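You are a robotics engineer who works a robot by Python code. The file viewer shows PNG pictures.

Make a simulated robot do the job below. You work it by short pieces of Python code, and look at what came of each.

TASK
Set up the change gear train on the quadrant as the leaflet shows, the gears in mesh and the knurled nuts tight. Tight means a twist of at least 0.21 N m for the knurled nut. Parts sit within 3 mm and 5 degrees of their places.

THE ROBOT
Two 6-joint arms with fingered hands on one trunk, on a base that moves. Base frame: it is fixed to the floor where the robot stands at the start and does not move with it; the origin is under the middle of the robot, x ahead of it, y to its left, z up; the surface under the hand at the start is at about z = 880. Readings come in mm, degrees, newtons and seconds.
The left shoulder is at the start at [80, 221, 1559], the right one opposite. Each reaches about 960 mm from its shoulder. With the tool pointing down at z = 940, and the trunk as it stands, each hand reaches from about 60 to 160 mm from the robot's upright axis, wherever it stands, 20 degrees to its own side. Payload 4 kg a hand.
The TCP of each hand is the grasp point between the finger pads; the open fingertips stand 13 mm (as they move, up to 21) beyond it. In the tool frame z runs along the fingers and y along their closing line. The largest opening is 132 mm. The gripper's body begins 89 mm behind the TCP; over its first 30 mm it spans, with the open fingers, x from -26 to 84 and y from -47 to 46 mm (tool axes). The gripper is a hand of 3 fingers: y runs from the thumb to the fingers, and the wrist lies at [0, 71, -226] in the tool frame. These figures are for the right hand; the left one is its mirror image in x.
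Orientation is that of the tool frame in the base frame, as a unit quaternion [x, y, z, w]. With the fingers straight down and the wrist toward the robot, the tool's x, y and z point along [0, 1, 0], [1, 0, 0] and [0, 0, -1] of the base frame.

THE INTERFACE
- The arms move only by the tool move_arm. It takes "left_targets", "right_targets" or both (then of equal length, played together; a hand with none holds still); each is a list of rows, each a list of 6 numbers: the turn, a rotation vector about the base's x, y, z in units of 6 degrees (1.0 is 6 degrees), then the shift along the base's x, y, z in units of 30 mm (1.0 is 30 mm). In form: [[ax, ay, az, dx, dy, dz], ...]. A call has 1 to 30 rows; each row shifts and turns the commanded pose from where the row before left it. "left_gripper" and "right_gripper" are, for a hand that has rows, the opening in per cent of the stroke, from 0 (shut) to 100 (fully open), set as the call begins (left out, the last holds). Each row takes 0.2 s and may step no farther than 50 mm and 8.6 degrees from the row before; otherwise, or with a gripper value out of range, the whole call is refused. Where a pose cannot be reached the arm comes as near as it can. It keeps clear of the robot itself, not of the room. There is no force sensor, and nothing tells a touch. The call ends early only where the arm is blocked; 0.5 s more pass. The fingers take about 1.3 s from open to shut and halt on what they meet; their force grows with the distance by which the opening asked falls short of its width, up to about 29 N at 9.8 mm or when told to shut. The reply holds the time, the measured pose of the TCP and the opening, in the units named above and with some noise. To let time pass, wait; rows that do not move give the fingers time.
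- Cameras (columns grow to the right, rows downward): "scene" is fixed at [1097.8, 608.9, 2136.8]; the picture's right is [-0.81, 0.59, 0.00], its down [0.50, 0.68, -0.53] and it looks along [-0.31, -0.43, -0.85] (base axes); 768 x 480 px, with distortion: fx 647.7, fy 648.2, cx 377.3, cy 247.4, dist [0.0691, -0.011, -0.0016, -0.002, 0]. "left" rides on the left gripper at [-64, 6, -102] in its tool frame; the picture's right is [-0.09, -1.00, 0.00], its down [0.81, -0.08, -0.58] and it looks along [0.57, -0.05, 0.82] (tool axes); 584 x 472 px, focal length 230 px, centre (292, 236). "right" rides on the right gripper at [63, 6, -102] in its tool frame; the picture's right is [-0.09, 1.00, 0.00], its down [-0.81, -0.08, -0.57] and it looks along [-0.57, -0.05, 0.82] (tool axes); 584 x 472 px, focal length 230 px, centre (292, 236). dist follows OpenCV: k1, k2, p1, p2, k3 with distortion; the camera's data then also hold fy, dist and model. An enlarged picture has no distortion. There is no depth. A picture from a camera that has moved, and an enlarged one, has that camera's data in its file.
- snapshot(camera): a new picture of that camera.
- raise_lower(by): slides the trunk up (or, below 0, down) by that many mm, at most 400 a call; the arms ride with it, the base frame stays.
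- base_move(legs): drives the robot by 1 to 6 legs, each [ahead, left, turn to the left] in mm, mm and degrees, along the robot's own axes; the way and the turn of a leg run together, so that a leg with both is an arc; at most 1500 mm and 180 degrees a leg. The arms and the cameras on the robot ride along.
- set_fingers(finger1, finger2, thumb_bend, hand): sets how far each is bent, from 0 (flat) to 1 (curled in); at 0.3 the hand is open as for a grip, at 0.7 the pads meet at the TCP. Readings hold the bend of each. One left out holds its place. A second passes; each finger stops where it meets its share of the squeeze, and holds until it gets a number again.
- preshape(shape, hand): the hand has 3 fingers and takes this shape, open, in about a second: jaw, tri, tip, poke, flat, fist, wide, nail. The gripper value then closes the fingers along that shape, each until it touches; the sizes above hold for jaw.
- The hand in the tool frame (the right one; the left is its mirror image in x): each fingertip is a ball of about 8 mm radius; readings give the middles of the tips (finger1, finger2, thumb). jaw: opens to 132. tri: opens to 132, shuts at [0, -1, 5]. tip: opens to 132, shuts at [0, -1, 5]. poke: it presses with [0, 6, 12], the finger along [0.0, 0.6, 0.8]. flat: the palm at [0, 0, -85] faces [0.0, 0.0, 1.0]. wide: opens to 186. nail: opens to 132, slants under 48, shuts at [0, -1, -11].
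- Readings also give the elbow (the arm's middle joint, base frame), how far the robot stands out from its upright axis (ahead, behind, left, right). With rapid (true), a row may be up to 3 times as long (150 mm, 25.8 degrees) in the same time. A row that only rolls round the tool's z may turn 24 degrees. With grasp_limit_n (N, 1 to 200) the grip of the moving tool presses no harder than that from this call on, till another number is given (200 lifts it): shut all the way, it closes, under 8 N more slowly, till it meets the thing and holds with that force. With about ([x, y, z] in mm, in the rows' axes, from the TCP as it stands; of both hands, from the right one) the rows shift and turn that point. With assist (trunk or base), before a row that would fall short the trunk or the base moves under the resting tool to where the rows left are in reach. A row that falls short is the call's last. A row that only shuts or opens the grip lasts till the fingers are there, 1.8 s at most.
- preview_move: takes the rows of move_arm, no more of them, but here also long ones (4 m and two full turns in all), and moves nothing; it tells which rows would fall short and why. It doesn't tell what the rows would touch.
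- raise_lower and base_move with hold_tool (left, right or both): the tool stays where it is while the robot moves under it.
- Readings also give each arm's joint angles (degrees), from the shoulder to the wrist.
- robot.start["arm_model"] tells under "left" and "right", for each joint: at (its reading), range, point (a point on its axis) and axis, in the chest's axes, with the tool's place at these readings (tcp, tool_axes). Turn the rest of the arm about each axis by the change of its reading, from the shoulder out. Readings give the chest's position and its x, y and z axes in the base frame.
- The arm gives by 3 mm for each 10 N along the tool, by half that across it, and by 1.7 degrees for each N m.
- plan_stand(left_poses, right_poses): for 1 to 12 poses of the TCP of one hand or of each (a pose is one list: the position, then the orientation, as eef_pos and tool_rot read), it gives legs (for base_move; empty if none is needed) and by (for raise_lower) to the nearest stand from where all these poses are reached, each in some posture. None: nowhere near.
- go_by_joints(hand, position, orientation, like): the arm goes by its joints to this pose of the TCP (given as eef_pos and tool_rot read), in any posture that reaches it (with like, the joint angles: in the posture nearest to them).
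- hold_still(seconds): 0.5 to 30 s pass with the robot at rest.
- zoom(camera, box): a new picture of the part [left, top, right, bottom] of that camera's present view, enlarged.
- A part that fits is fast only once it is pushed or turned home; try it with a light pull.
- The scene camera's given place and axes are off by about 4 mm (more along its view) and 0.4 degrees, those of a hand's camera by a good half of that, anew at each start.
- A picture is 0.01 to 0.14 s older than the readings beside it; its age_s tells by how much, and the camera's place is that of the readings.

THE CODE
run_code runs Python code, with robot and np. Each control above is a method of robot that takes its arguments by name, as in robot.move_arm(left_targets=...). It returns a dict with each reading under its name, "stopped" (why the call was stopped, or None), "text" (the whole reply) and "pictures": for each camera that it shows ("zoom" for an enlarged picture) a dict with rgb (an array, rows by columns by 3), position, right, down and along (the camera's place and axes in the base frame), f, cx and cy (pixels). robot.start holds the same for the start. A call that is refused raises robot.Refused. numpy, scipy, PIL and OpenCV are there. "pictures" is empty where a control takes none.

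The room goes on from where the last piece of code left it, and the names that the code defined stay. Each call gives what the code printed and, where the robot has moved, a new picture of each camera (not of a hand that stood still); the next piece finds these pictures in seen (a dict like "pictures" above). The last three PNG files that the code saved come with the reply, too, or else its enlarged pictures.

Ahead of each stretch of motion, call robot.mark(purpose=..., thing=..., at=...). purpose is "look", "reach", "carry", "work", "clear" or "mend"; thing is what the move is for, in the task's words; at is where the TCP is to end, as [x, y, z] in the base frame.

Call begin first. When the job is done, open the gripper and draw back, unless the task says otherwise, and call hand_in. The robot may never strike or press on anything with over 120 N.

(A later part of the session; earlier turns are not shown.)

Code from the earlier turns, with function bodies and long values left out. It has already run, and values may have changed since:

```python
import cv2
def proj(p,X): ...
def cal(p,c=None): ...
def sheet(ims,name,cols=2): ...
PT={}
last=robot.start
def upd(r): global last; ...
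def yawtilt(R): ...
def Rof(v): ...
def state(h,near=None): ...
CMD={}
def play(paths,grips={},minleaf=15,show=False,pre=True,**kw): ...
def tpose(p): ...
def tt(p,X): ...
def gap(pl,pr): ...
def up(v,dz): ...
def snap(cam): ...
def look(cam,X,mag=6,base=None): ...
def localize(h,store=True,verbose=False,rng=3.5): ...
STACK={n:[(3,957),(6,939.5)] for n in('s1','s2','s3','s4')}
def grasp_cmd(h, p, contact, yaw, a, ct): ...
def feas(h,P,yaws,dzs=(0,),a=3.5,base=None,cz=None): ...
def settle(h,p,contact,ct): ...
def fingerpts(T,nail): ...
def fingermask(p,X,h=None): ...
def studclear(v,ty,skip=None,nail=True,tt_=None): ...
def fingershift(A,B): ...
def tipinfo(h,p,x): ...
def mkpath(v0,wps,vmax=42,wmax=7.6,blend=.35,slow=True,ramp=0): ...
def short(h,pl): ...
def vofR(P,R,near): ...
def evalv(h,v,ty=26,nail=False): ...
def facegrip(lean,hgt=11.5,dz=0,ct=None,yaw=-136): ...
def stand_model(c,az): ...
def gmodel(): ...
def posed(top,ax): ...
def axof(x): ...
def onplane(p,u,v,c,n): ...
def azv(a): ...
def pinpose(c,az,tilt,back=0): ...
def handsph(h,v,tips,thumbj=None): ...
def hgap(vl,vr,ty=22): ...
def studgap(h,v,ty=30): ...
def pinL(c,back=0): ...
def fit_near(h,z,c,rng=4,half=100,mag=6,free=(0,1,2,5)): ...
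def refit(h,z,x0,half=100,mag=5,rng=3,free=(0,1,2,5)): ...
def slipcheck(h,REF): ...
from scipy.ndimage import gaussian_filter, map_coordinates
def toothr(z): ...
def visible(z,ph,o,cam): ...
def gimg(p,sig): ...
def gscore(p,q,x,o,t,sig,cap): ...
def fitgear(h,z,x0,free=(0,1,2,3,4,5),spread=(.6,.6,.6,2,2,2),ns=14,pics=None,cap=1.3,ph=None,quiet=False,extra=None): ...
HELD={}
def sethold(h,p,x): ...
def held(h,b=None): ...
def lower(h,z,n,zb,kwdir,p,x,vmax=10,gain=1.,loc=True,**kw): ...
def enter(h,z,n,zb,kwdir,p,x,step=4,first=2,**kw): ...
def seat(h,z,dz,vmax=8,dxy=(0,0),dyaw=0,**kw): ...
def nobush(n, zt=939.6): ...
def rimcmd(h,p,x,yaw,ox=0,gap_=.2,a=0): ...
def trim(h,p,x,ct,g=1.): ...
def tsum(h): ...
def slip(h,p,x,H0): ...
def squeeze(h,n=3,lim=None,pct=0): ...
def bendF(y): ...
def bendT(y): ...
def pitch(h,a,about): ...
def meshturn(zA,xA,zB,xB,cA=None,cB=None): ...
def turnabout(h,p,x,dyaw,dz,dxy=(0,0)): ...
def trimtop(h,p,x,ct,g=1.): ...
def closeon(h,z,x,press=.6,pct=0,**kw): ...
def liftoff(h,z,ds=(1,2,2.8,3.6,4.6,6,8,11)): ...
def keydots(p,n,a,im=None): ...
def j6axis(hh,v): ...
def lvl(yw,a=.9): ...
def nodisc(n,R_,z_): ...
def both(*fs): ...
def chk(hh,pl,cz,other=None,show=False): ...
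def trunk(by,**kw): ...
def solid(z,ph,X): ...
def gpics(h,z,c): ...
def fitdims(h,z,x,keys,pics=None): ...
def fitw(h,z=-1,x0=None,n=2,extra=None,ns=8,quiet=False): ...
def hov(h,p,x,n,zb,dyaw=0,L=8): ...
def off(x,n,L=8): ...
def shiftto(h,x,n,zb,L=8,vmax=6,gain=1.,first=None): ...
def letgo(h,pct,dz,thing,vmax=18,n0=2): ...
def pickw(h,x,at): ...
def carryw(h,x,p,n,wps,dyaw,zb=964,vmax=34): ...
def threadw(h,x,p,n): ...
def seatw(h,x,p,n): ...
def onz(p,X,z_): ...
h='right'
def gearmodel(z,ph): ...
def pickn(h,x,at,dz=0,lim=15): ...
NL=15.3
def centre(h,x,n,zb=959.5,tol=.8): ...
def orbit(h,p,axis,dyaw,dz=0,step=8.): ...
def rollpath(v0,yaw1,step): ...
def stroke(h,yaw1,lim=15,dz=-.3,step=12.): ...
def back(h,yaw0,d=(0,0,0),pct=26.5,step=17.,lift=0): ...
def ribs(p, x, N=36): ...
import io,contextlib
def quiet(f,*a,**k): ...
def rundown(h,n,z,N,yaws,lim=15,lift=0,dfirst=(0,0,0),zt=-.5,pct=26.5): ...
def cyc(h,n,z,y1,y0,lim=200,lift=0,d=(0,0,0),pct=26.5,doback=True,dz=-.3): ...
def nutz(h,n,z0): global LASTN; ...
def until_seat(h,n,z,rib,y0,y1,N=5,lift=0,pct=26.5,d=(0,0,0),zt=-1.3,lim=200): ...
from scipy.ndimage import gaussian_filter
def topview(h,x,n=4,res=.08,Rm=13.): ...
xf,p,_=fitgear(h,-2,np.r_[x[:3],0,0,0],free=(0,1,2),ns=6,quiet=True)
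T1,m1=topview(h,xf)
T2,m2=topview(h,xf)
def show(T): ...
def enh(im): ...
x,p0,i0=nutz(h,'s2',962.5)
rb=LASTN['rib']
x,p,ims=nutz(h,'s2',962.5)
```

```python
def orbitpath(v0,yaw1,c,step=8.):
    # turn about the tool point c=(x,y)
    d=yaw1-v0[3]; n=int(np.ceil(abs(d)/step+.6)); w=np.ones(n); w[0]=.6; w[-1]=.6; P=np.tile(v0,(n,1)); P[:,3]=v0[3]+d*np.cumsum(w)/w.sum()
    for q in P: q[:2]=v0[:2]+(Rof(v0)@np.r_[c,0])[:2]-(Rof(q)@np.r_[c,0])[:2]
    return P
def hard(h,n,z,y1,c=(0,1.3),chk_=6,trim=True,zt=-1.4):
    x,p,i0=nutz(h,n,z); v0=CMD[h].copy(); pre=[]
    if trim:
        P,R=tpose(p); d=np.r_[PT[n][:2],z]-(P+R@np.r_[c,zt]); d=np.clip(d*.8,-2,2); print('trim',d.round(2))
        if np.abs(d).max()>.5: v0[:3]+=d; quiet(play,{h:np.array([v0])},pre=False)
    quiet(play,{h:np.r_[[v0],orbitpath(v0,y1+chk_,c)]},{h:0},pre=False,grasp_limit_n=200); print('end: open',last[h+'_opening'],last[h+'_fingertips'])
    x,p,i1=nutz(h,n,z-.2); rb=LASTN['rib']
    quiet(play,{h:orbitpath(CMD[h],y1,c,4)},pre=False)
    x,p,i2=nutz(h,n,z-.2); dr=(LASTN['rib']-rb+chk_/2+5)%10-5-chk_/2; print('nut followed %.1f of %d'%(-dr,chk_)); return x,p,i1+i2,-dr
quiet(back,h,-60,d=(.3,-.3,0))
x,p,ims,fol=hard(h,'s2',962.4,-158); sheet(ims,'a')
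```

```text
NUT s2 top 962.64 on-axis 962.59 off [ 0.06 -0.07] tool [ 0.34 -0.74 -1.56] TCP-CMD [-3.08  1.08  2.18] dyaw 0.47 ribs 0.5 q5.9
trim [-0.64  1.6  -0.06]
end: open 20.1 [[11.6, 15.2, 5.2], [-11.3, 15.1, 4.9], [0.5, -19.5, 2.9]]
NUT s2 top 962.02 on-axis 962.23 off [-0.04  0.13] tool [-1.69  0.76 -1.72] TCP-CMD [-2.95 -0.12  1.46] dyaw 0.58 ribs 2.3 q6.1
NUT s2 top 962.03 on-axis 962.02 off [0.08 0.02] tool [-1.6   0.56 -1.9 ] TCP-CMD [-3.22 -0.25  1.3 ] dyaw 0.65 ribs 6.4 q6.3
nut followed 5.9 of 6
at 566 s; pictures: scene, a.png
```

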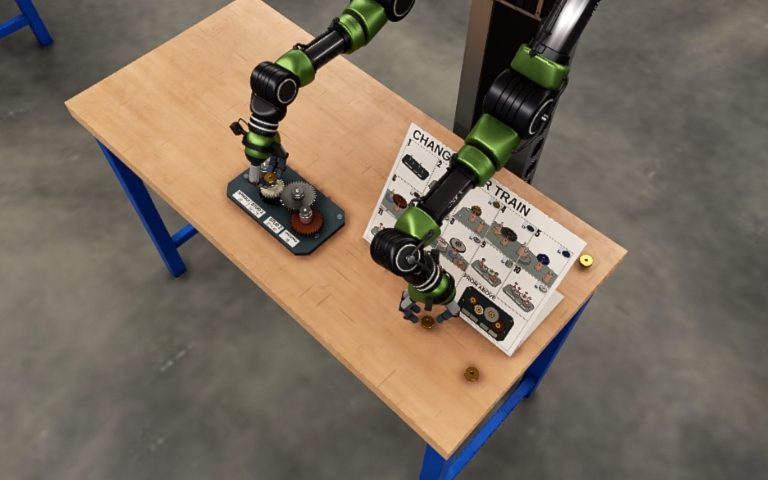

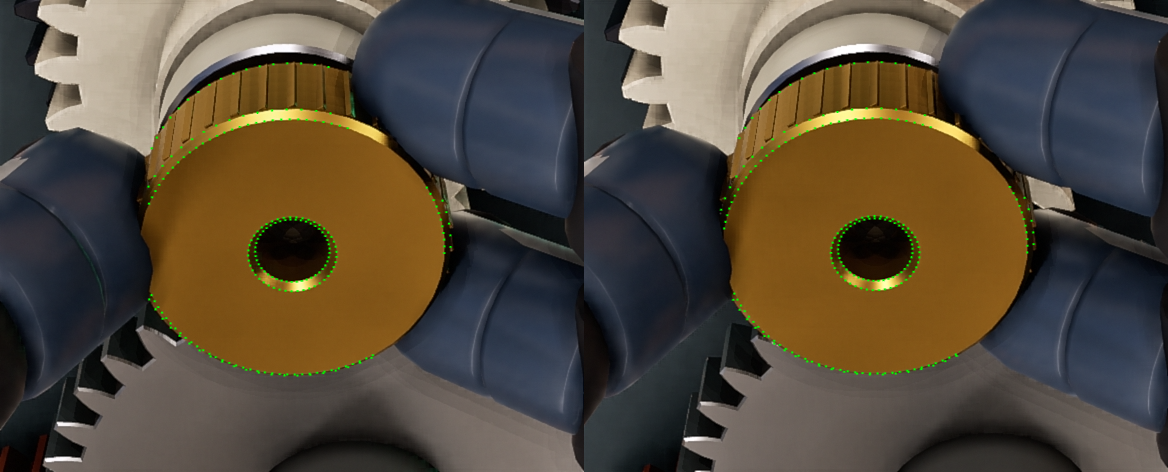

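```python
def backc(h,yaw0,c=(0,1.3),pct=26.5,lift=0,d=(0,0,0)):
    # open, roll back about the TCP, and end with the tool point c on the same axis
    v=CMD[h].copy(); v[4:]=0; w=v.copy(); w[3]=yaw0; sh=(Rof(v)@np.r_[c,0]-Rof(w)@np.r_[c,0])[:2]
    a=v+np.r_[sh/2,lift,0,0,0]; rp=rollpath(a,yaw0,17); e=rp[-1]+np.r_[sh/2,-lift,0,0,0]+np.r_[d,0,0,0]
    return play({h:np.r_[[CMD[h]],[a],rp,[e]]},{h:pct},pre=False)
quiet(backc,h,-50,d=(0,0,-.25))
x,p,ims,fol=hard(h,'s2',962.1,-158); sheet(ims,'a')
```

```text
NUT s2 top 962.24 on-axis 962.21 off [ 0.07 -0.06] tool [-1.   -0.29 -1.51] TCP-CMD [-1.39  0.85  2.15] dyaw 0.37 ribs 6.4 q4.9
trim [-1.48  0.5  -0.02]
end: open 20.8 [[12.8, 17.5, 4.8], [-12.1, 16.3, 4.4], [-0.1, -18.0, 2.9]]
NUT s2 top 961.98 on-axis 962.10 off [0.09 0.12] tool [-0.04  1.71 -1.41] TCP-CMD [-1.31  1.29  2.01] dyaw 0.97 ribs 8.3 q6.1
NUT s2 top 961.86 on-axis 961.96 off [-0.05  0.05] tool [-0.94  1.66 -1.34] TCP-CMD [-1.12  0.34  1.96] dyaw 0.98 ribs 8.2 q5.8
nut followed 0.0 of 6
at 576 s; pictures: scene, a.png
```

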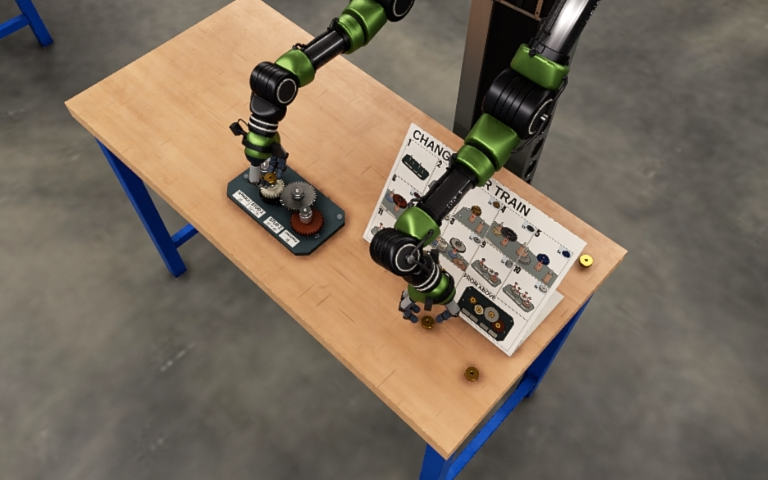

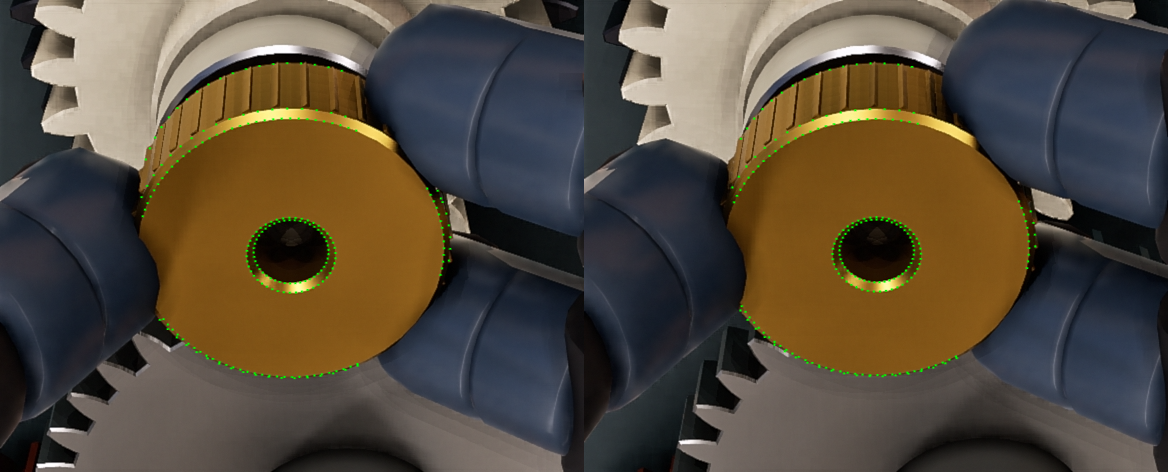

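```python
def pose_now(h,n=3):
    out=[]
    for i in range(n):
        with contextlib.redirect_stdout(io.StringIO()): localize(h,store=False)
        b=snap(h); P,R=tpose(b); y,t=yawtilt(R); out.append(np.r_[P,(y-CMD[h][3]+180)%360-180,t])
    return np.mean(out,0),np.std(out,0)
a0,s0=pose_now(h); j0=np.array(last[h+'_joint angles']); print(a0.round(3),s0.round(3),j0)
r=play({h:np.array([CMD[h]])},{h:26.5},pre=False)
a1,s1=pose_now(h); j1=np.array(last[h+'_joint angles']); print(a1.round(3),s1.round(3),j1); print('change',(a1-a0).round(3),'twist %.3f'%((a0[3]-a1[3])/1.7))
x,p,ims=nutz(h,'s2',962.0); sheet(ims,'a')
```

```text
[ 745.66 -269.1   960.52    0.98    0.18   -0.07] [0. 0. 0. 0. 0. 0.] [  3.7   1.9   0.   90.4   9.3 -53.  165.5]
right t 576.8 cmd [ 746.78 -269.45  958.56 -158.      0.      0.  ] err [-2.78  3.05  1.34  0.59  0.16  0.03] open 36.2 cz 1585.5 tips [[12.8, 24.3, 4.7], [-12.2, 24.3, 4.6], [-0.2, -26.8, 3.9]]
[ 743.77 -267.69  960.65    0.56    0.23    0.16] [0. 0. 0. 0. 0. 0.] [  3.5   1.8   0.   90.5   8.8 -53.  166.4]
change [-1.9   1.41  0.13 -0.43  0.04  0.23] twist 0.252
NUT s2 top 962.01 on-axis 961.94 off [ 0.1  -0.02] tool [ 1.23  0.34 -1.36] TCP-CMD [-3.02  1.75  2.1 ] dyaw 0.55 ribs 9.5 q6.3
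at 577 s; pictures: scene, right, a.png
```

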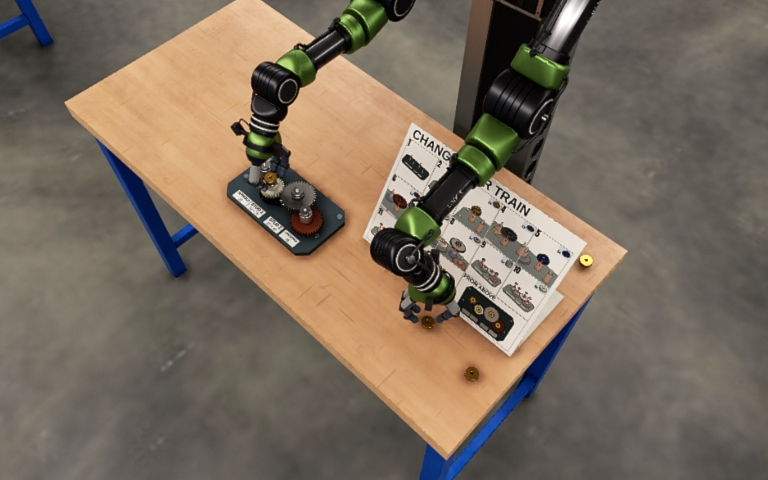

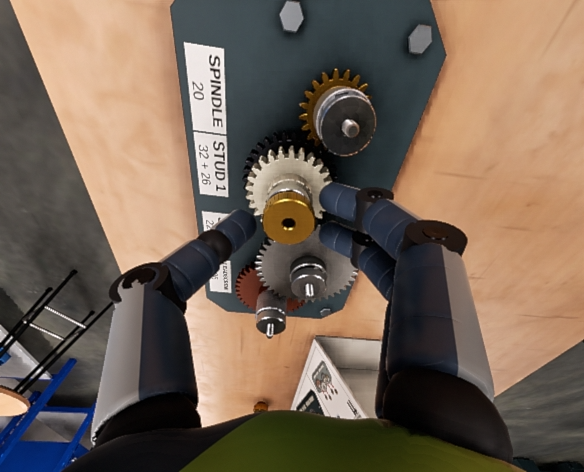

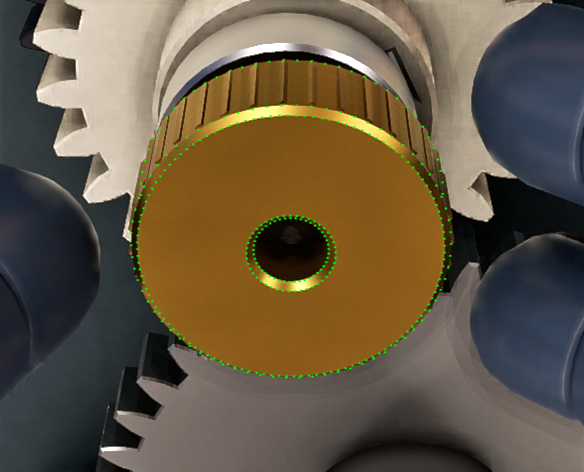

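```python
import inspect
from PIL import Image
for c in ['scene','right','left']:
    r=robot.snapshot(camera=c); Image.fromarray(r['pictures'][c]['rgb']).save(f'/tmp/now_{c}.png')
```

```text
at 577 s; pictures: now_scene.png, now_right.png, now_left.png
```

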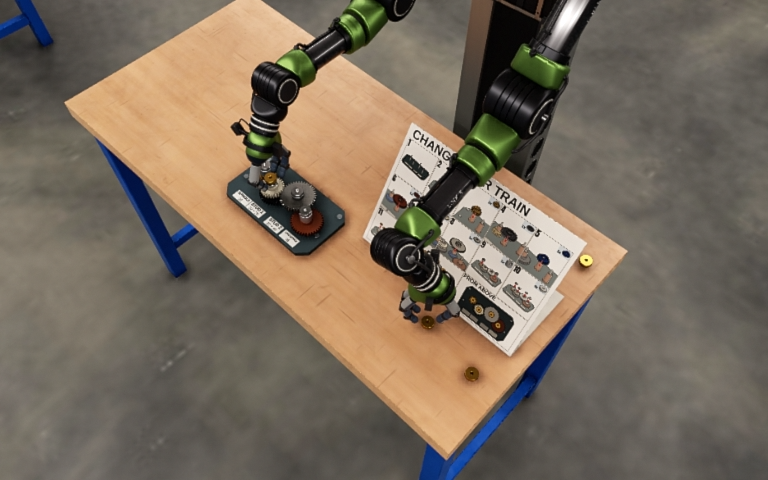

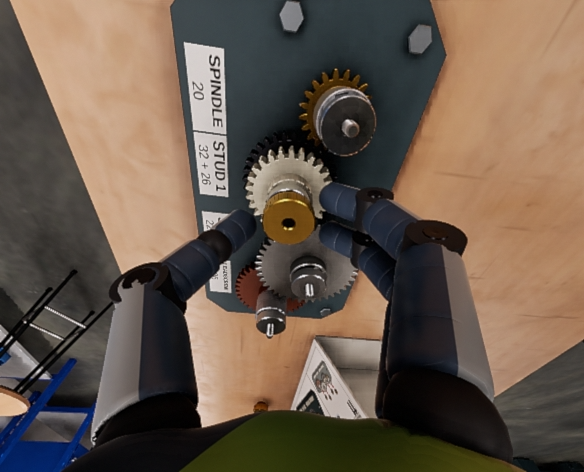

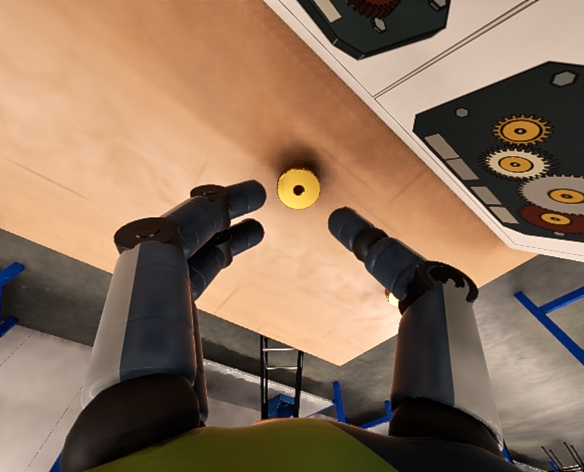

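```python
h='right'
x,p,i0=nutz(h,'s2',962.0); v0=CMD[h].copy(); P0=tpose(p)[0]
robot.mark(purpose='work',thing='knurled nut',at=[float(a) for a in v0[:3]+[0,0,6]])
r=play({h:np.array([v0]*3+[up(v0,3),up(v0,6.5)])},{h:0},pre=False,grasp_limit_n=200)
x,p,i1=nutz(h,'s2',962.0); print('moved',(tpose(p)[0]-P0).round(2),'open',last[h+'_opening']); tipinfo(h,p,x)
sheet(i0+i1,'/tmp/a')
```

```text
NUT s2 top 961.89 on-axis 961.93 off [0.11 0.06] tool [ 1.16  0.31 -1.24] TCP-CMD [-3.02  1.75  2.1 ] dyaw 0.56 ribs 9.4 q6.2
right t 578.9 cmd [ 746.78 -269.45  965.06 -158.      0.      0.  ] err [-3.18  2.75 -3.86  0.59  0.03  0.25] open 20.2 cz 1585.0 tips [[11.9, 17.3, 4.9], [-12.4, 14.6, 3.9], [-0.8, -19.3, 3.0]]
NUT s2 top 962.22 on-axis 961.90 off [ 0.13 -0.18] tool [ 1.4   0.26 -1.  ] TCP-CMD [-3.14  1.72 -3.83] dyaw 0.54 ribs 9.6 q6.3
moved [-0.12 -0.03  0.57] open 20.2
tips below top [5.6 4.5 3.9] radius [20.  19.9 19.7]
at 579 s; pictures: scene, right, a.png
```

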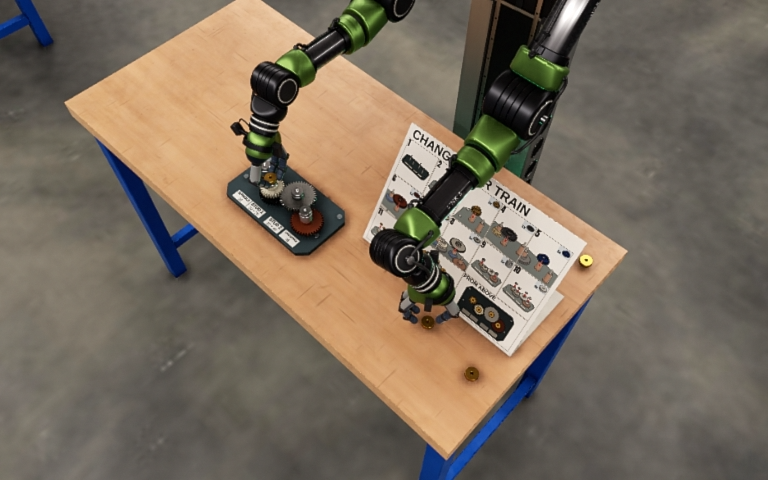

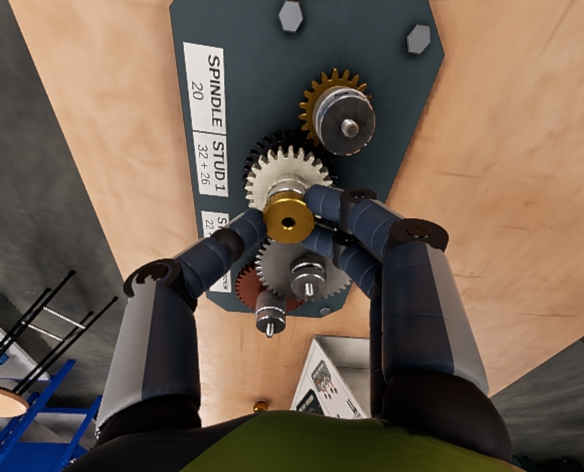

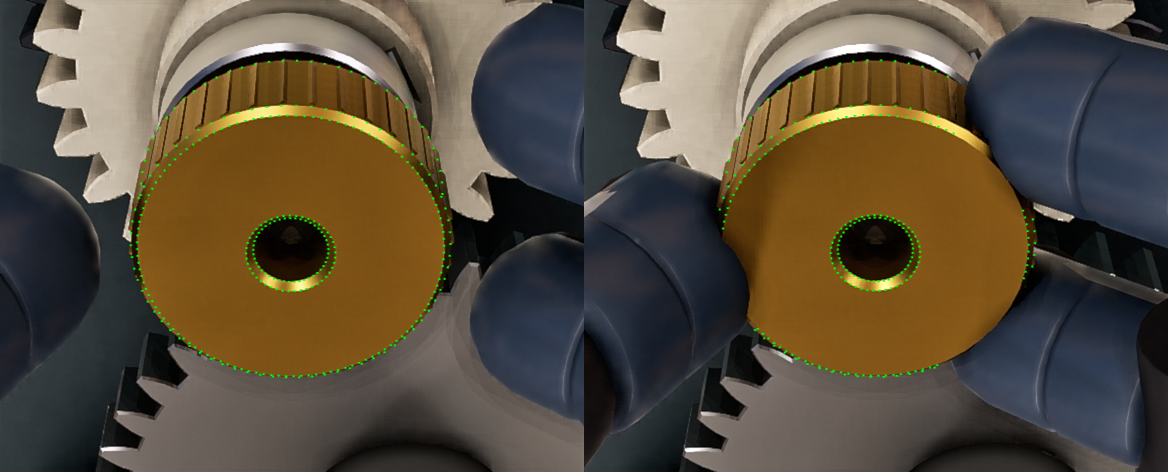

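```python
r=play({h:np.array([up(v0,9),up(v0,11.5)])},pre=False)
x,p,i1=nutz(h,'s2',962.0); print('moved',(tpose(p)[0]-P0).round(2),'open',last[h+'_opening']); tipinfo(h,p,x)
sheet(i1,'/tmp/a')
```

```text
right t 579.9 cmd [ 746.78 -269.45  970.06 -158.      0.      0.  ] err [-2.88  3.45 -6.16  0.59  0.1   0.35] open 20.0 cz 1584.7 tips [[12.4, 15.8, 5.0], [-12.2, 12.6, 4.7], [-0.8, -19.3, 3.0]]
NUT s2 top 962.08 on-axis 961.87 off [ 0.07 -0.12] tool [ 1.33 -0.2   1.6 ] TCP-CMD [-3.56  1.53 -6.36] dyaw 0.55 ribs 9.6 q6.1
moved [-0.55 -0.22  3.04] open 20.0
tips below top [3.2 2.8 1.4] radius [19.5 18.7 19.2]
at 580 s; pictures: scene, a.png
```

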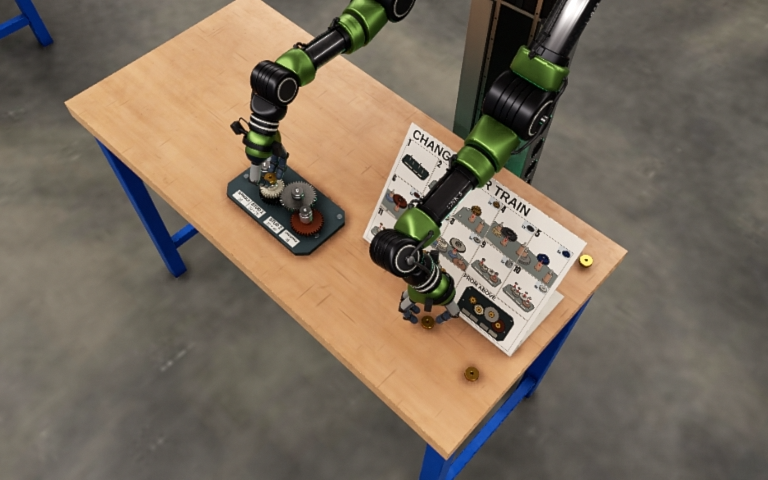

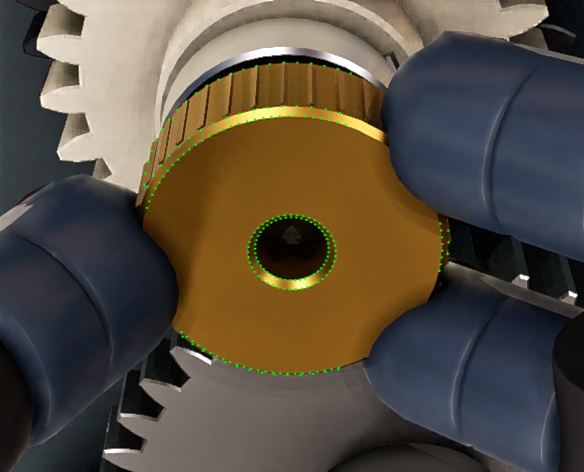

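```python
r=upd(robot.hold_still(seconds=1.0)); print(r['time_s'],state(h,-158)-CMD[h],r[h+'_fingertips'])
x,p,i1=nutz(h,'s2',962.0); print('moved',(tpose(p)[0]-P0).round(2),'open',last[h+'_opening']); tipinfo(h,p,x)
print({k:v for k,v in r.items() if k.startswith('right')})
```

```text
580.9 [-2.98  3.45 -5.76  0.59  0.1   0.35] [[12.4, 15.8, 5.0], [-12.2, 12.6, 4.7], [-0.8, -19.3, 3.0]]
NUT s2 top 962.07 on-axis 961.90 off [ 0.08 -0.09] tool [ 1.32 -0.28  2.16] TCP-CMD [-3.62  1.52 -5.82] dyaw 0.55 ribs 9.5 q6.2
moved [-0.61 -0.23  3.58] open 20.0
tips below top [2.7 2.2 0.8] radius [19.5 18.7 19.1]
{'right_eef_pos': [743.8, -266.0, 964.3], 'right_tool_rot': [0.832, -0.555, -0.003, 0.001], 'right_opening': 20.0, 'right_shape': 'jaw', 'right_bend': [0.65, 0.67, 0.63], 'right_fingertips': [[12.4, 15.8, 5.0], [-12.2, 12.6, 4.7], [-0.8, -19.3, 3.0]], 'right_joint angles': [3.6, 1.4, 0.0, 91.8, 8.9, -54.1, 166.5], 'right_elbow': [339.3, -365.5, 1214.5]}
at 581 s; pictures: scene, 3115_zoom.png, 3116_zoom.png, 3118_zoom.png
```

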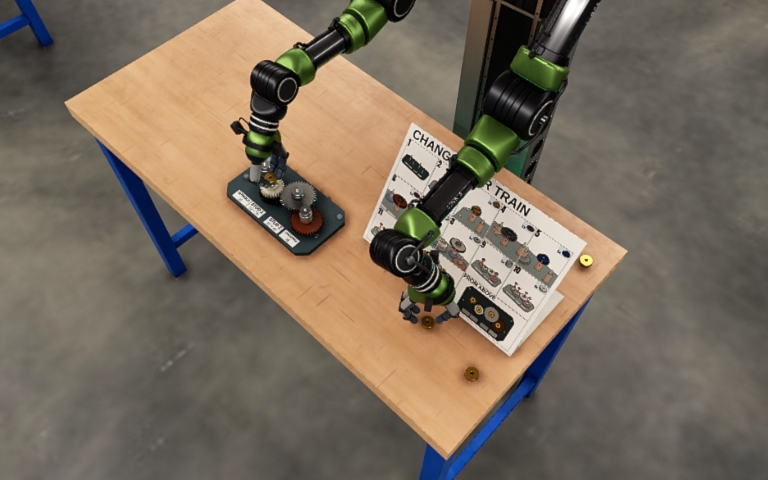

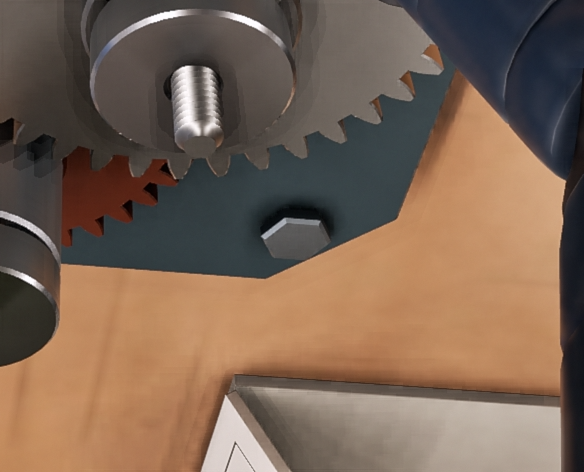

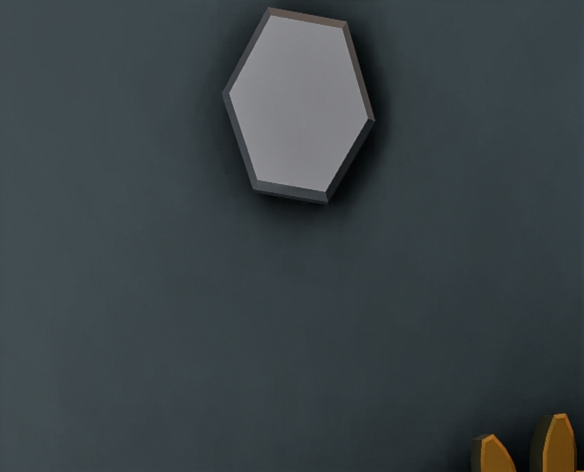

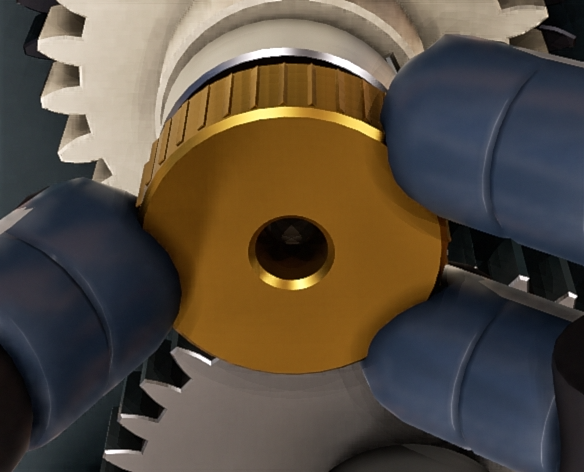

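```python
Pa=tpose(p)[0]
robot.mark(purpose='clear',thing='knurled nut',at=[float(a) for a in CMD[h][:3]])
r=play({h:np.array([CMD[h]])},{h:26.5},pre=False)
x,p,i1=nutz(h,'s2',962.0); print('spring',(tpose(p)[0]-Pa).round(2),'open',last[h+'_opening'])
sheet(i1,'/tmp/a')
```

```text
right t 582.3 cmd [ 746.78 -269.45  970.06 -158.      0.      0.  ] err [-4.58  1.35  0.84  0.68  0.    0.  ] open 36.4 cz 1585.4 tips [[12.1, 24.7, 5.4], [-12.2, 25.2, 6.1], [-0.3, -26.6, 4.3]]
NUT s2 top 961.93 on-axis 962.01 off [0.08 0.06] tool [-0.07 -0.9  10.32] TCP-CMD [-3.67  0.12  2.2 ] dyaw 0.53 ribs 9.4 q5.9
spring [-0.05 -1.4   8.02] open 36.4
at 582 s; pictures: scene, right, a.png
```

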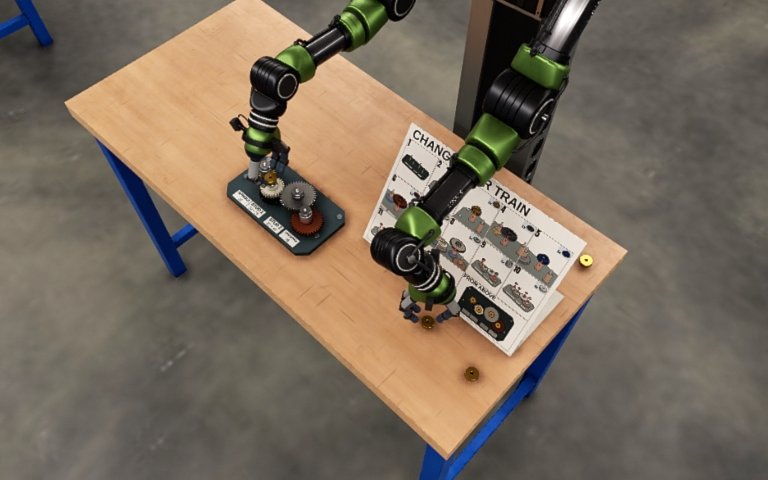

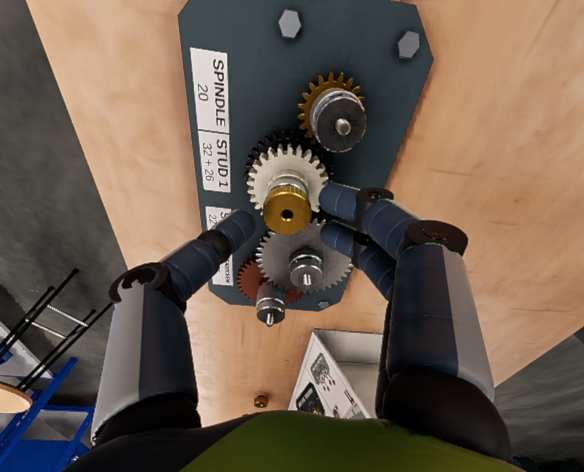

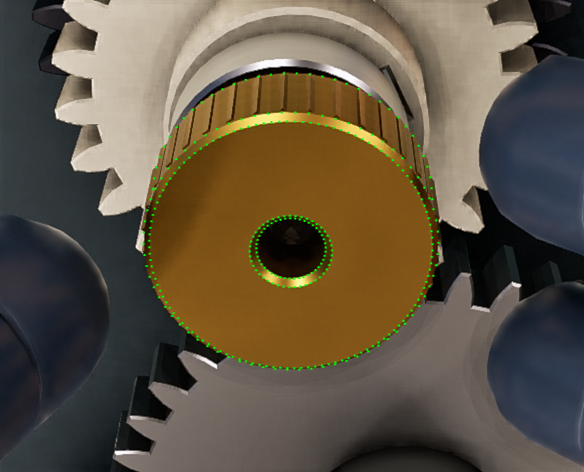

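```python
STACK['s2'].append((14,962.))
h='left'
with contextlib.redirect_stdout(io.StringIO()): localize(h)
x,p,ims=fitgear(h,-2,np.r_[658.5,201.6,895.3,0,0,0],free=(0,1,2),spread=(1.5,1.5,1,0,0,0),ns=8)
print(x, tt(p,x[:3]), onz(p,x[:3],895.5))
vg=grasp_cmd(h,p,onz(p,x[:3],895.5),-48,0,[-.2,2.2,0]); print(vg)
xn,pn=x,p
cz=last['chest position'][2]
feas('left',[*PT['s3'][:2],979],range(-100,-200,-10),a=0)
feas('left',[*PT['s3'][:2],964],range(-100,-200,-10),a=0)
for park in [(560,-440,1000,-120),(700,-440,1000,-50),(680,-420,1000,-50),(720,-400,1000,-45),(650,-400,1000,-45),(700,-420,1010,-100),(700,-450,1000,-150)]:
    vr=np.r_[park,0,0]
    print(park,chk('right',[vr],cz)[0],gap([np.r_[PT['s3'][:2],970,y,0,0] for y in (-120,-140,-160,-185)],[vr]))
sheet(ims,'/tmp/a')
```

```text
gear -2 top [659.45 201.64 895.17] tilt [0. 0.] kw 0.00 bottom [659.45 201.64 875.17] score 0.91 alts [(np.float64(0.908), 0.0), (np.float64(0.908), 0.0), (np.float64(0.908), 0.0)]
   tool top [-3.13 -0.3  34.22] axis [-0.01  0.01] kw-yaw 48.36 TCP [661.98 203.51 929.39]
[659.45 201.64 895.17   0.     0.     0.  ] [-3.13 -0.3  34.22] [659.35 201.53 895.5 ]
[655.45 201.29 896.11 -48.     0.     0.  ]
z+0  -100:-- -110:m20/l113 -120:m32/l89 -130:m38/l75 -140:m42/l65 -150:m47/l57 -160:m53/l50 -170:m42/l45 -180:m30/l41 -190:m16/l38
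z+0  -100:-- -110:-- -120:m23/l97 -130:m33/l77 -140:m40/l65 -150:m45/l55 -160:m50/l47 -170:m44/l41 -180:m31/l37 -190:m17/l34
(560, -440, 1000, -120) (20, 301, None, [44.0, -18.0, 116.0, 40.0, -95.0, 96.0]) [101, 104, 118, 143]
(700, -440, 1000, -50) (-12, 278, None, [30.0, 14.0, 82.0, 28.0, -127.0, 46.0]) [69, 86, 109, 123]
(680, -420, 1000, -50) (-12, 274, None, [29.0, 10.0, 87.0, 29.0, -127.0, 48.0]) [49, 65, 86, 99]
(720, -400, 1000, -45) (-11, 267, None, [25.0, 16.0, 79.0, 28.0, -126.0, 46.0]) [38, 57, 80, 85]
(650, -400, 1000, -45) (-15, 271, None, [26.0, 5.0, 93.0, 28.0, -130.0, 46.0]) [33, 45, 64, 73]
(700, -420, 1010, -100) (13, 280, None, [32.0, 5.0, 95.0, 41.0, -102.0, 92.0]) [47, 65, 87, 98]
(700, -450, 1000, -150) (42, 285, None, [33.0, -3.0, 102.0, 30.0, -72.0, 130.0]) [78, 96, 118, 144]
at 582 s; pictures: a.png
```

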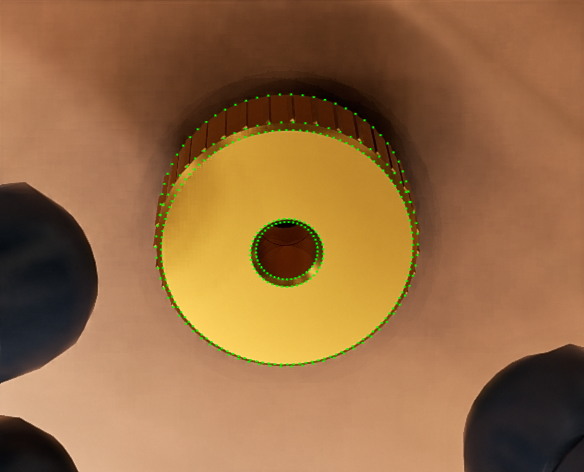

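```python
PARK=np.array([700,-440,1000,-120,0,0.])
pr=mkpath(CMD['right'],[up(CMD['right'],25),np.r_[738,-310,1003,-150,0,0],PARK])
pl=mkpath(CMD['left'],[up(vg,14),vg],vmax=9,slow=False)
print(len(pr),len(pl),[studclear(v,26,nail=False) for v in pr[:4]]); chk('left',pl[-1:],cz,show=True); print([o[0] for o in chk('right',pr,cz)])
robot.mark(purpose='reach',thing='knurled nut',at=[float(a) for a in vg[:3]])
r=play({'left':pl,'right':pr},{'left':26},minleaf=10)
h='left'
x,p,ims=fitgear(h,-2,xn,free=(0,1,2),spread=(1.5,1.5,1,0,0,0),ns=8); tipinfo(h,p,x)
sheet(ims,'/tmp/a')
```

```text
7 4 [{'s1': 30.0, 's2': 18.5, 's3': 50.7, 's4': 99.5}, {'s1': 31.9, 's2': 29.3, 's3': 77.8, 's4': 126.7}, {'s1': 36.0, 's2': 43.3, 's3': 92.6, 's4': 147.9}, {'s1': 39.9, 's2': 65.4, 's3': 110.9, 's4': 169.6}]
[655. 201. 896. -48.] (24, 32, None, [-5.0, 33.0, 34.0, -33.0, -91.0, -51.0])
[5, 19, 32, 42, 35, 28, 25]
left t 585.0 cmd [655.45 201.29 896.11 -48.     0.     0.  ] err [ 3.25  0.61 -1.41 -0.42  0.11  0.04] open 33.5 cz 1584.3 tips [[-11.5, 24.0, 4.9], [11.4, 25.4, 5.3], [-0.4, -25.7, 4.0]]
right t 585.0 cmd [ 700. -440. 1000. -120.    0.    0.] err [-3.4   1.3   1.2   0.2  -0.03 -0.11] open 36.5 cz 1584.3 tips [[12.1, 24.7, 5.4], [-12.2, 25.2, 6.1], [-0.3, -26.6, 4.3]]
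gear -2 top [658.76 201.43 895.14] tilt [0. 0.] kw 0.00 bottom [658.76 201.43 875.14] score 0.95 alts [(np.float64(0.952), 0.0), (np.float64(0.952), 0.0), (np.float64(0.952), 0.0)]
   tool top [ 1.18  1.76 -0.32] axis [0.03 0.07] kw-yaw 48.38 TCP [656.71 201.96 894.82]
tips below top [5.2 5.6 4.4] radius [25.6 25.8 27.5]
at 585 s; pictures: scene, right, left, a.png
```

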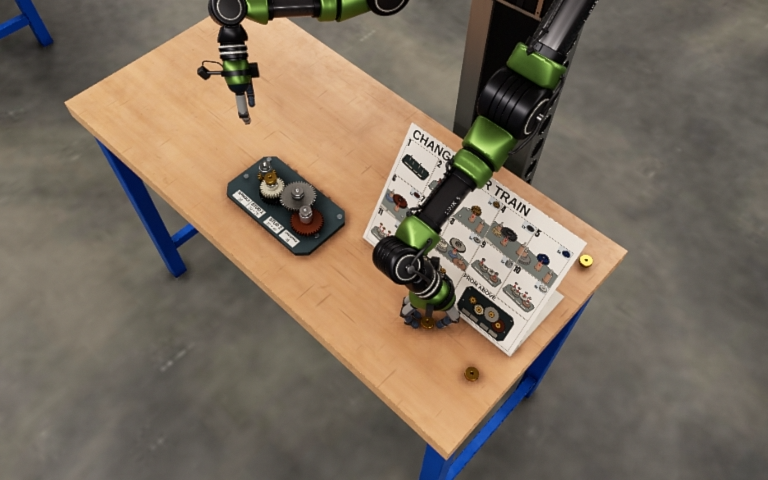

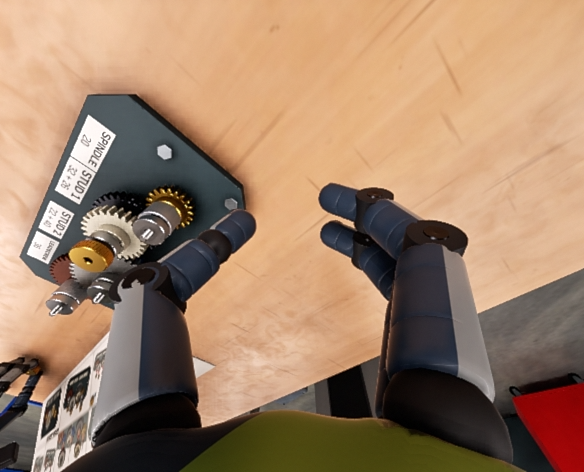

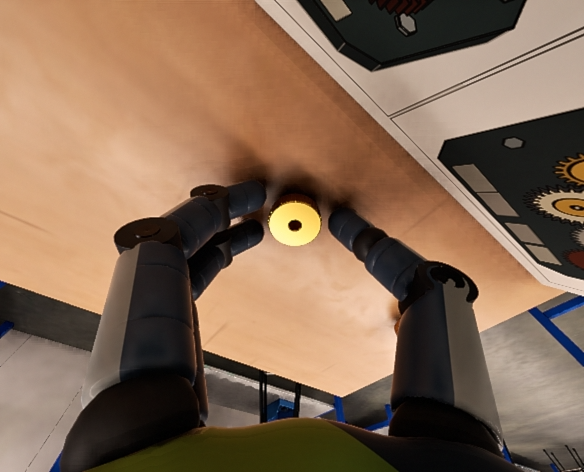

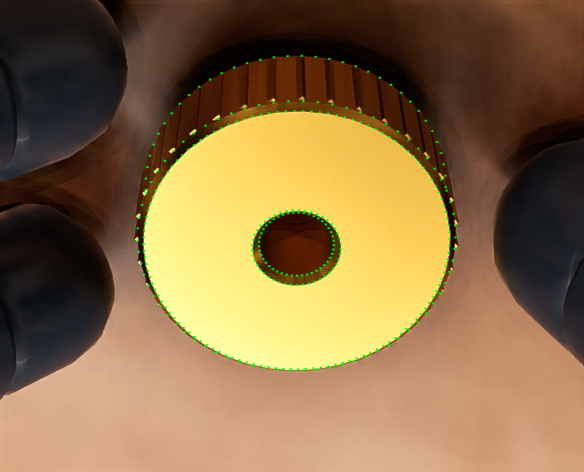

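```python
x,p,ims=pickn('left',x,[*PT['s3'][:2],966],0,15); sheet(ims,'/tmp/a')
```

```text
left t 586.4 cmd [655.45 201.29 896.11 -48.     0.     0.  ] err [ 2.95  0.71 -1.61 -0.42  0.11  0.04] open 20.5 cz 1584.3 tips [[-12.6, 16.5, 4.9], [12.1, 18.5, 4.6], [0.4, -17.0, 3.5]]
34.5
gear -2 top [659.82 200.74 895.54] tilt [1.13 1.9 ] kw 0.00 bottom [659.16 201.14 875.55] score 0.97 alts [(np.float64(0.97), 0.0), (np.float64(0.97), 0.0), (np.float64(0.97), 0.0)]
   tool top [ 1.61  3.16 -0.82] axis [0.69 2.19] kw-yaw 48.38 TCP [656.52 202.04 894.71]
tips below top [5.4 4.7 5.1] radius [19.6 18.8 20. ]
left t 588.7 cmd [655.45 201.29 916.11 -48.     0.     0.  ] err [ 1.85  0.31 -0.81 -0.42  0.11  0.04] open 20.5 cz 1584.3 tips [[-12.6, 16.5, 4.9], [12.1, 18.5, 4.6], [0.4, -17.0, 3.5]]
gear -2 top [660.03 199.49 914.53] tilt [1.48 1.76] kw -0.03 bottom [659.41 200.01 894.54] score 0.97 alts [(np.float64(0.97), 0.0), (np.float64(0.97), 0.0), (np.float64(0.97), 0.2)]
   tool top [ 1.69  3.11 -0.74] axis [0.4  2.26] kw-yaw 48.38 TCP [656.7  200.7  913.78]
tips below top [5.2 4.7 5. ] radius [19.7 18.8 20. ]
slip [ 0.08 -0.04  0.07] [0.07 0.28 0.01] sum 34.5 20.5
at 589 s; pictures: scene, left, a.png
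```

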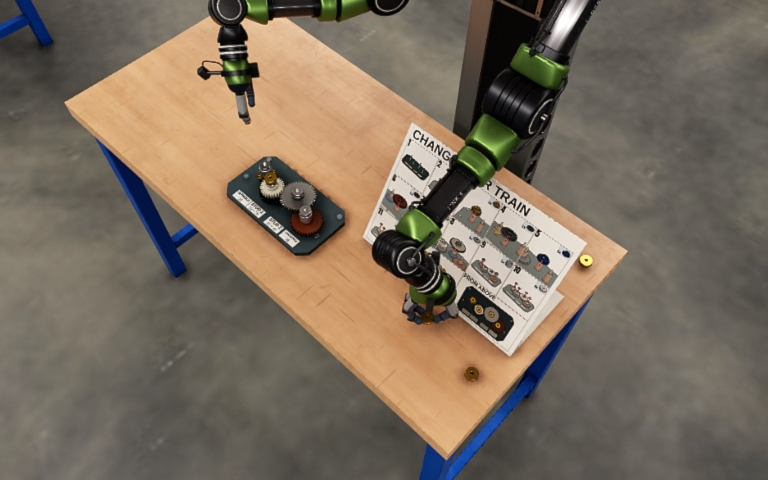

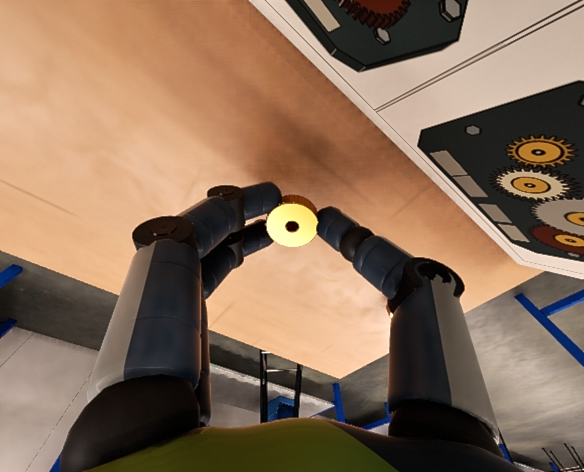

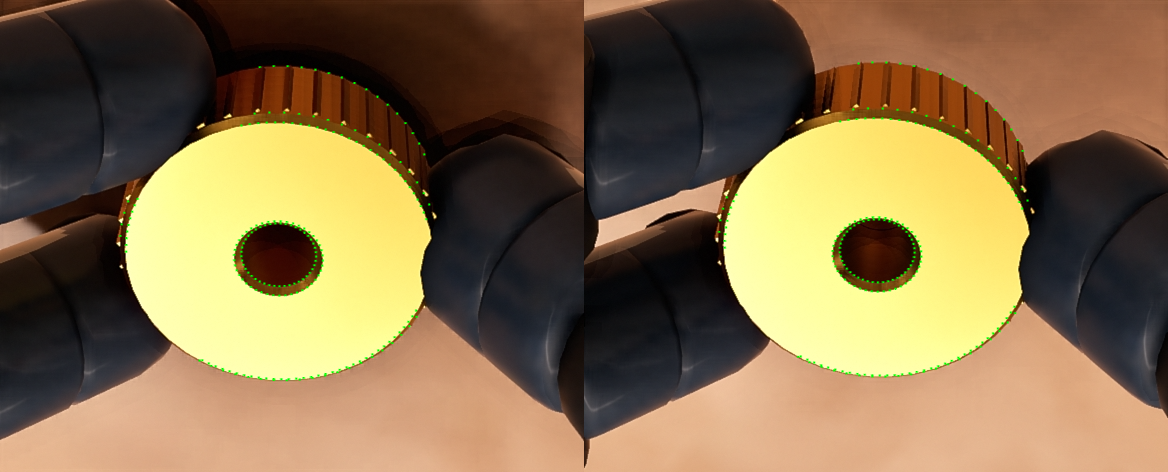

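```python
h='left'; sethold(h,p,x); H0=HELD[h]
vh=hov(h,p,x,'s3',963.5,-121+48,L=NL); print(vh)
pl=mkpath(CMD[h],[(668,198,965,-52),(745,100,1005,-82),(760,-70,1012,-118),np.r_[vh[:2]+[3,12],1003,vh[3:]],vh],ramp=1)
o=chk(h,pl,cz,other=CMD['right']); print(len(pl),[(a[0],a[1],a[2]) for a in o]); print(pl[-5:])
```

```text
[ 709.81 -207.47  980.25 -121.     -2.12    0.9 ]
15 [(16, 27, 345), (13, 33, 341), (15, 38, 334), (17, 44, 328), (20, 51, 321), (22, 55, 312), (24, 56, 299), (26, 55, 285), (29, 56, 265), (31, 58, 234), (32, 61, 199), (32, 62, 166), (31, 65, 134), (31, 74, 102), (34, 79, 86)]
[[ 751.87  -86.42 1010.35 -117.6    -0.35    0.15]
 [ 739.5  -124.51 1008.09 -119.3    -0.92    0.39]
 [ 725.39 -162.01 1005.4  -120.2    -1.55    0.66]
 [ 712.23 -197.93  997.73 -120.99   -2.11    0.9 ]
 [ 709.81 -207.47  980.25 -121.     -2.12    0.9 ]]
at 589 s; pictures: none, as the robot has not moved
```

```python
robot.mark(purpose='carry',thing='knurled nut',at=[*map(float,PT['s3'][:2]),966.])
r=play({h:pl}); localize(h); x,p,ims=fitw(h,-2); slip(h,p,x,H0); off(x,'s3',NL); sethold(h,p,x); sheet(ims,'/tmp/a')
```

```text
left t 592.3 cmd [ 709.81 -207.47  980.25 -121.     -2.12    0.9 ] err [ 3.09  1.37 -0.95 -0.32  0.27 -0.27] open 20.0 cz 1585.9 tips [[-12.3, 16.1, 4.6], [12.1, 18.5, 4.6], [0.4, -17.0, 3.5]]
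localize left n 8 dv [ 0.79 -0.38 -0.11  0.05  0.02  0.07] px {'l1a': 0.3, 'l1b': 0.7, 'l2a': 0.3, 'l2b': 0.3, 'l4c': 0.5, 'l4d': 0.2, 'l4a': 0.3, 'l4b': 0.1}
gear -2 top [ 713.36 -209.15  979.99] tilt [0.07 0.76] kw -72.91 bottom [ 713.09 -209.13  959.99] score 0.97 alts [(np.float64(0.974), 0.5), (np.float64(0.974), 0.5), (np.float64(0.973), 0.1)]
   tool top [ 1.65  2.96 -1.2 ] axis [1.13 1.7 ] kw-yaw 48.38 TCP [ 713.47 -205.81  978.67]
slip [-0.04 -0.16 -0.45] [-0.52 -0.7  -0.03] sum 34.3 20.0
bottom offset [2.27 2.43] z 964.7 tilt [0.09 0.72]
at 592 s; pictures: scene, left, a.png
```

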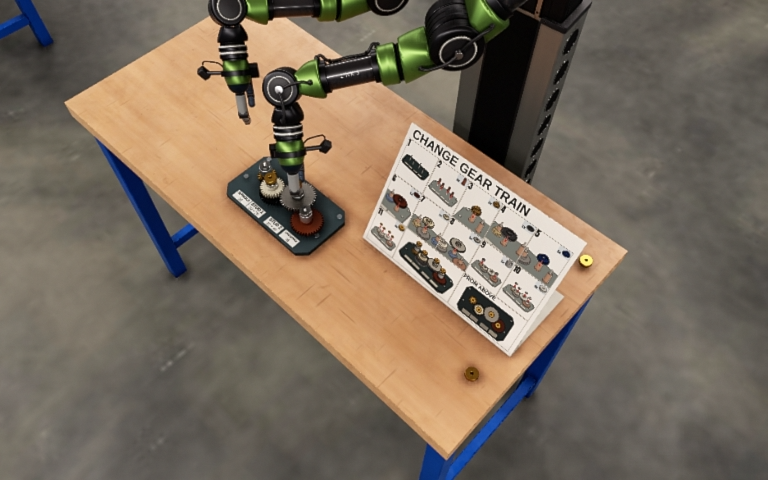

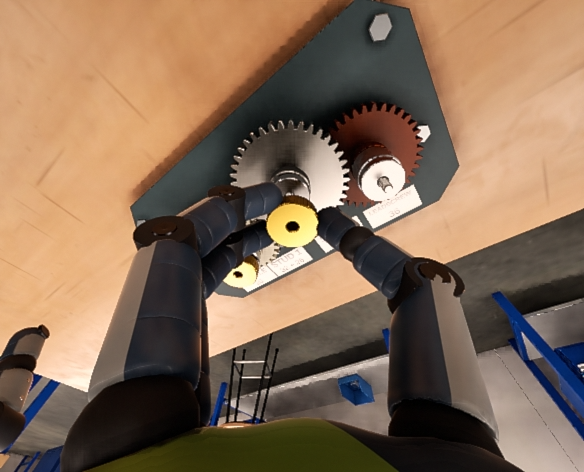

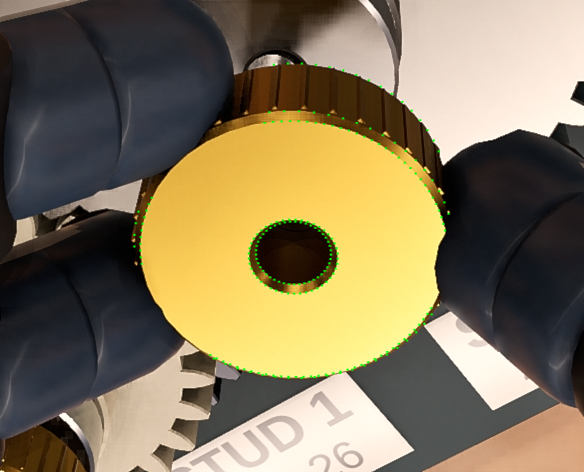

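```python
x,p,ims=centre(h,x,'s3',zb=959.5,tol=.6); sheet(ims,'/tmp/a')
```

```text
left t 592.9 cmd [ 707.99 -209.41  975.07 -121.     -2.12    0.9 ] err [ 2.51 -0.09 -3.17 -0.43  0.23 -0.01] open 20.0 cz 1585.9 tips [[-12.3, 16.1, 4.6], [12.1, 18.5, 4.6], [0.4, -17.0, 3.5]]
localize left n 8 dv [ 0.32 -0.87 -0.97  0.01  0.02 -0.06] px {'l1a': 0.4, 'l1b': 0.5, 'l2a': 0.4, 'l2b': 0.1, 'l4c': 0.6, 'l4d': 0.1, 'l4a': 0.4, 'l4b': 0.3}
gear -2 top [ 712.18 -212.17  973.9 ] tilt [-0.15  1.09] kw -72.93 bottom [ 711.8  -212.23  953.91] score 0.96 alts [(np.float64(0.958), 0.2), (np.float64(0.958), 0.2), (np.float64(0.957), 0.2)]
   tool top [ 1.76  2.92 -1.03] axis [0.99 1.57] kw-yaw 48.38 TCP [ 712.17 -208.81  972.76]
bottom offset [ 0.99 -0.66] z 958.6 tilt [-0.05  1.02]
left t 594.5 cmd [ 707.2  -208.88  975.26 -121.     -2.12    0.9 ] err [ 2.3   0.28 -1.56 -0.43  0.2  -0.12] open 20.6 cz 1585.9 tips [[-12.3, 16.1, 4.6], [12.1, 18.5, 4.6], [0.4, -17.0, 3.5]]
localize left n 8 dv [ 0.91  0.08  0.83 -0.02  0.02 -0.05] px {'l1a': 0.5, 'l1b': 0.2, 'l2a': 0.6, 'l2b': 0.3, 'l4c': 0.5, 'l4d': 0.2, 'l4a': 0.4, 'l4b': 0.4}
gear -2 top [ 709.88 -210.91  974.56] tilt [-0.93  0.49] kw -72.98 bottom [ 709.71 -211.23  954.56] score 0.97 alts [(np.float64(0.973), 0.0), (np.float64(0.972), 0.4), (np.float64(0.971), 0.3)]
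   tool top [ 1.55  2.52 -1.32] axis [0.27 1.19] kw-yaw 48.38 TCP [ 709.85 -208.    973.14]
bottom offset [-1.12  0.47] z 959.3 tilt [-0.69  0.38]
left t 595.0 cmd [ 708.09 -209.26  974.86 -121.     -2.12    0.9 ] err [ 1.01  1.06 -2.66 -0.43  0.23 -0.01] open 20.6 cz 1585.9 tips [[-12.3, 16.1, 4.6], [12.1, 18.5, 4.6], [0.4, -17.0, 3.5]]
localize left n 8 dv [ 0.74  0.55  0.55 -0.02  0.02  0.02] px {'l1a': 0.1, 'l1b': 0.4, 'l2a': 0.4, 'l2b': 0.3, 'l4c': 0.4, 'l4d': 0.3, 'l4a': 0.2, 'l4b': 0.1}
gear -2 top [ 711.05 -211.4   974.78] tilt [-0.66  0.45] kw -72.94 bottom [ 710.89 -211.63  954.78] score 0.98 alts [(np.float64(0.976), 0.3), (np.float64(0.976), 0.3), (np.float64(0.974), 0.4)]
   tool top [ 1.65  2.59 -1.18] axis [0.33 1.51] kw-yaw 48.38 TCP [ 710.96 -208.37  973.49]
bottom offset [-0.04 -0.02] z 959.6 tilt [-0.83  0.6 ]
at 595 s; pictures: scene, left, a.png
```

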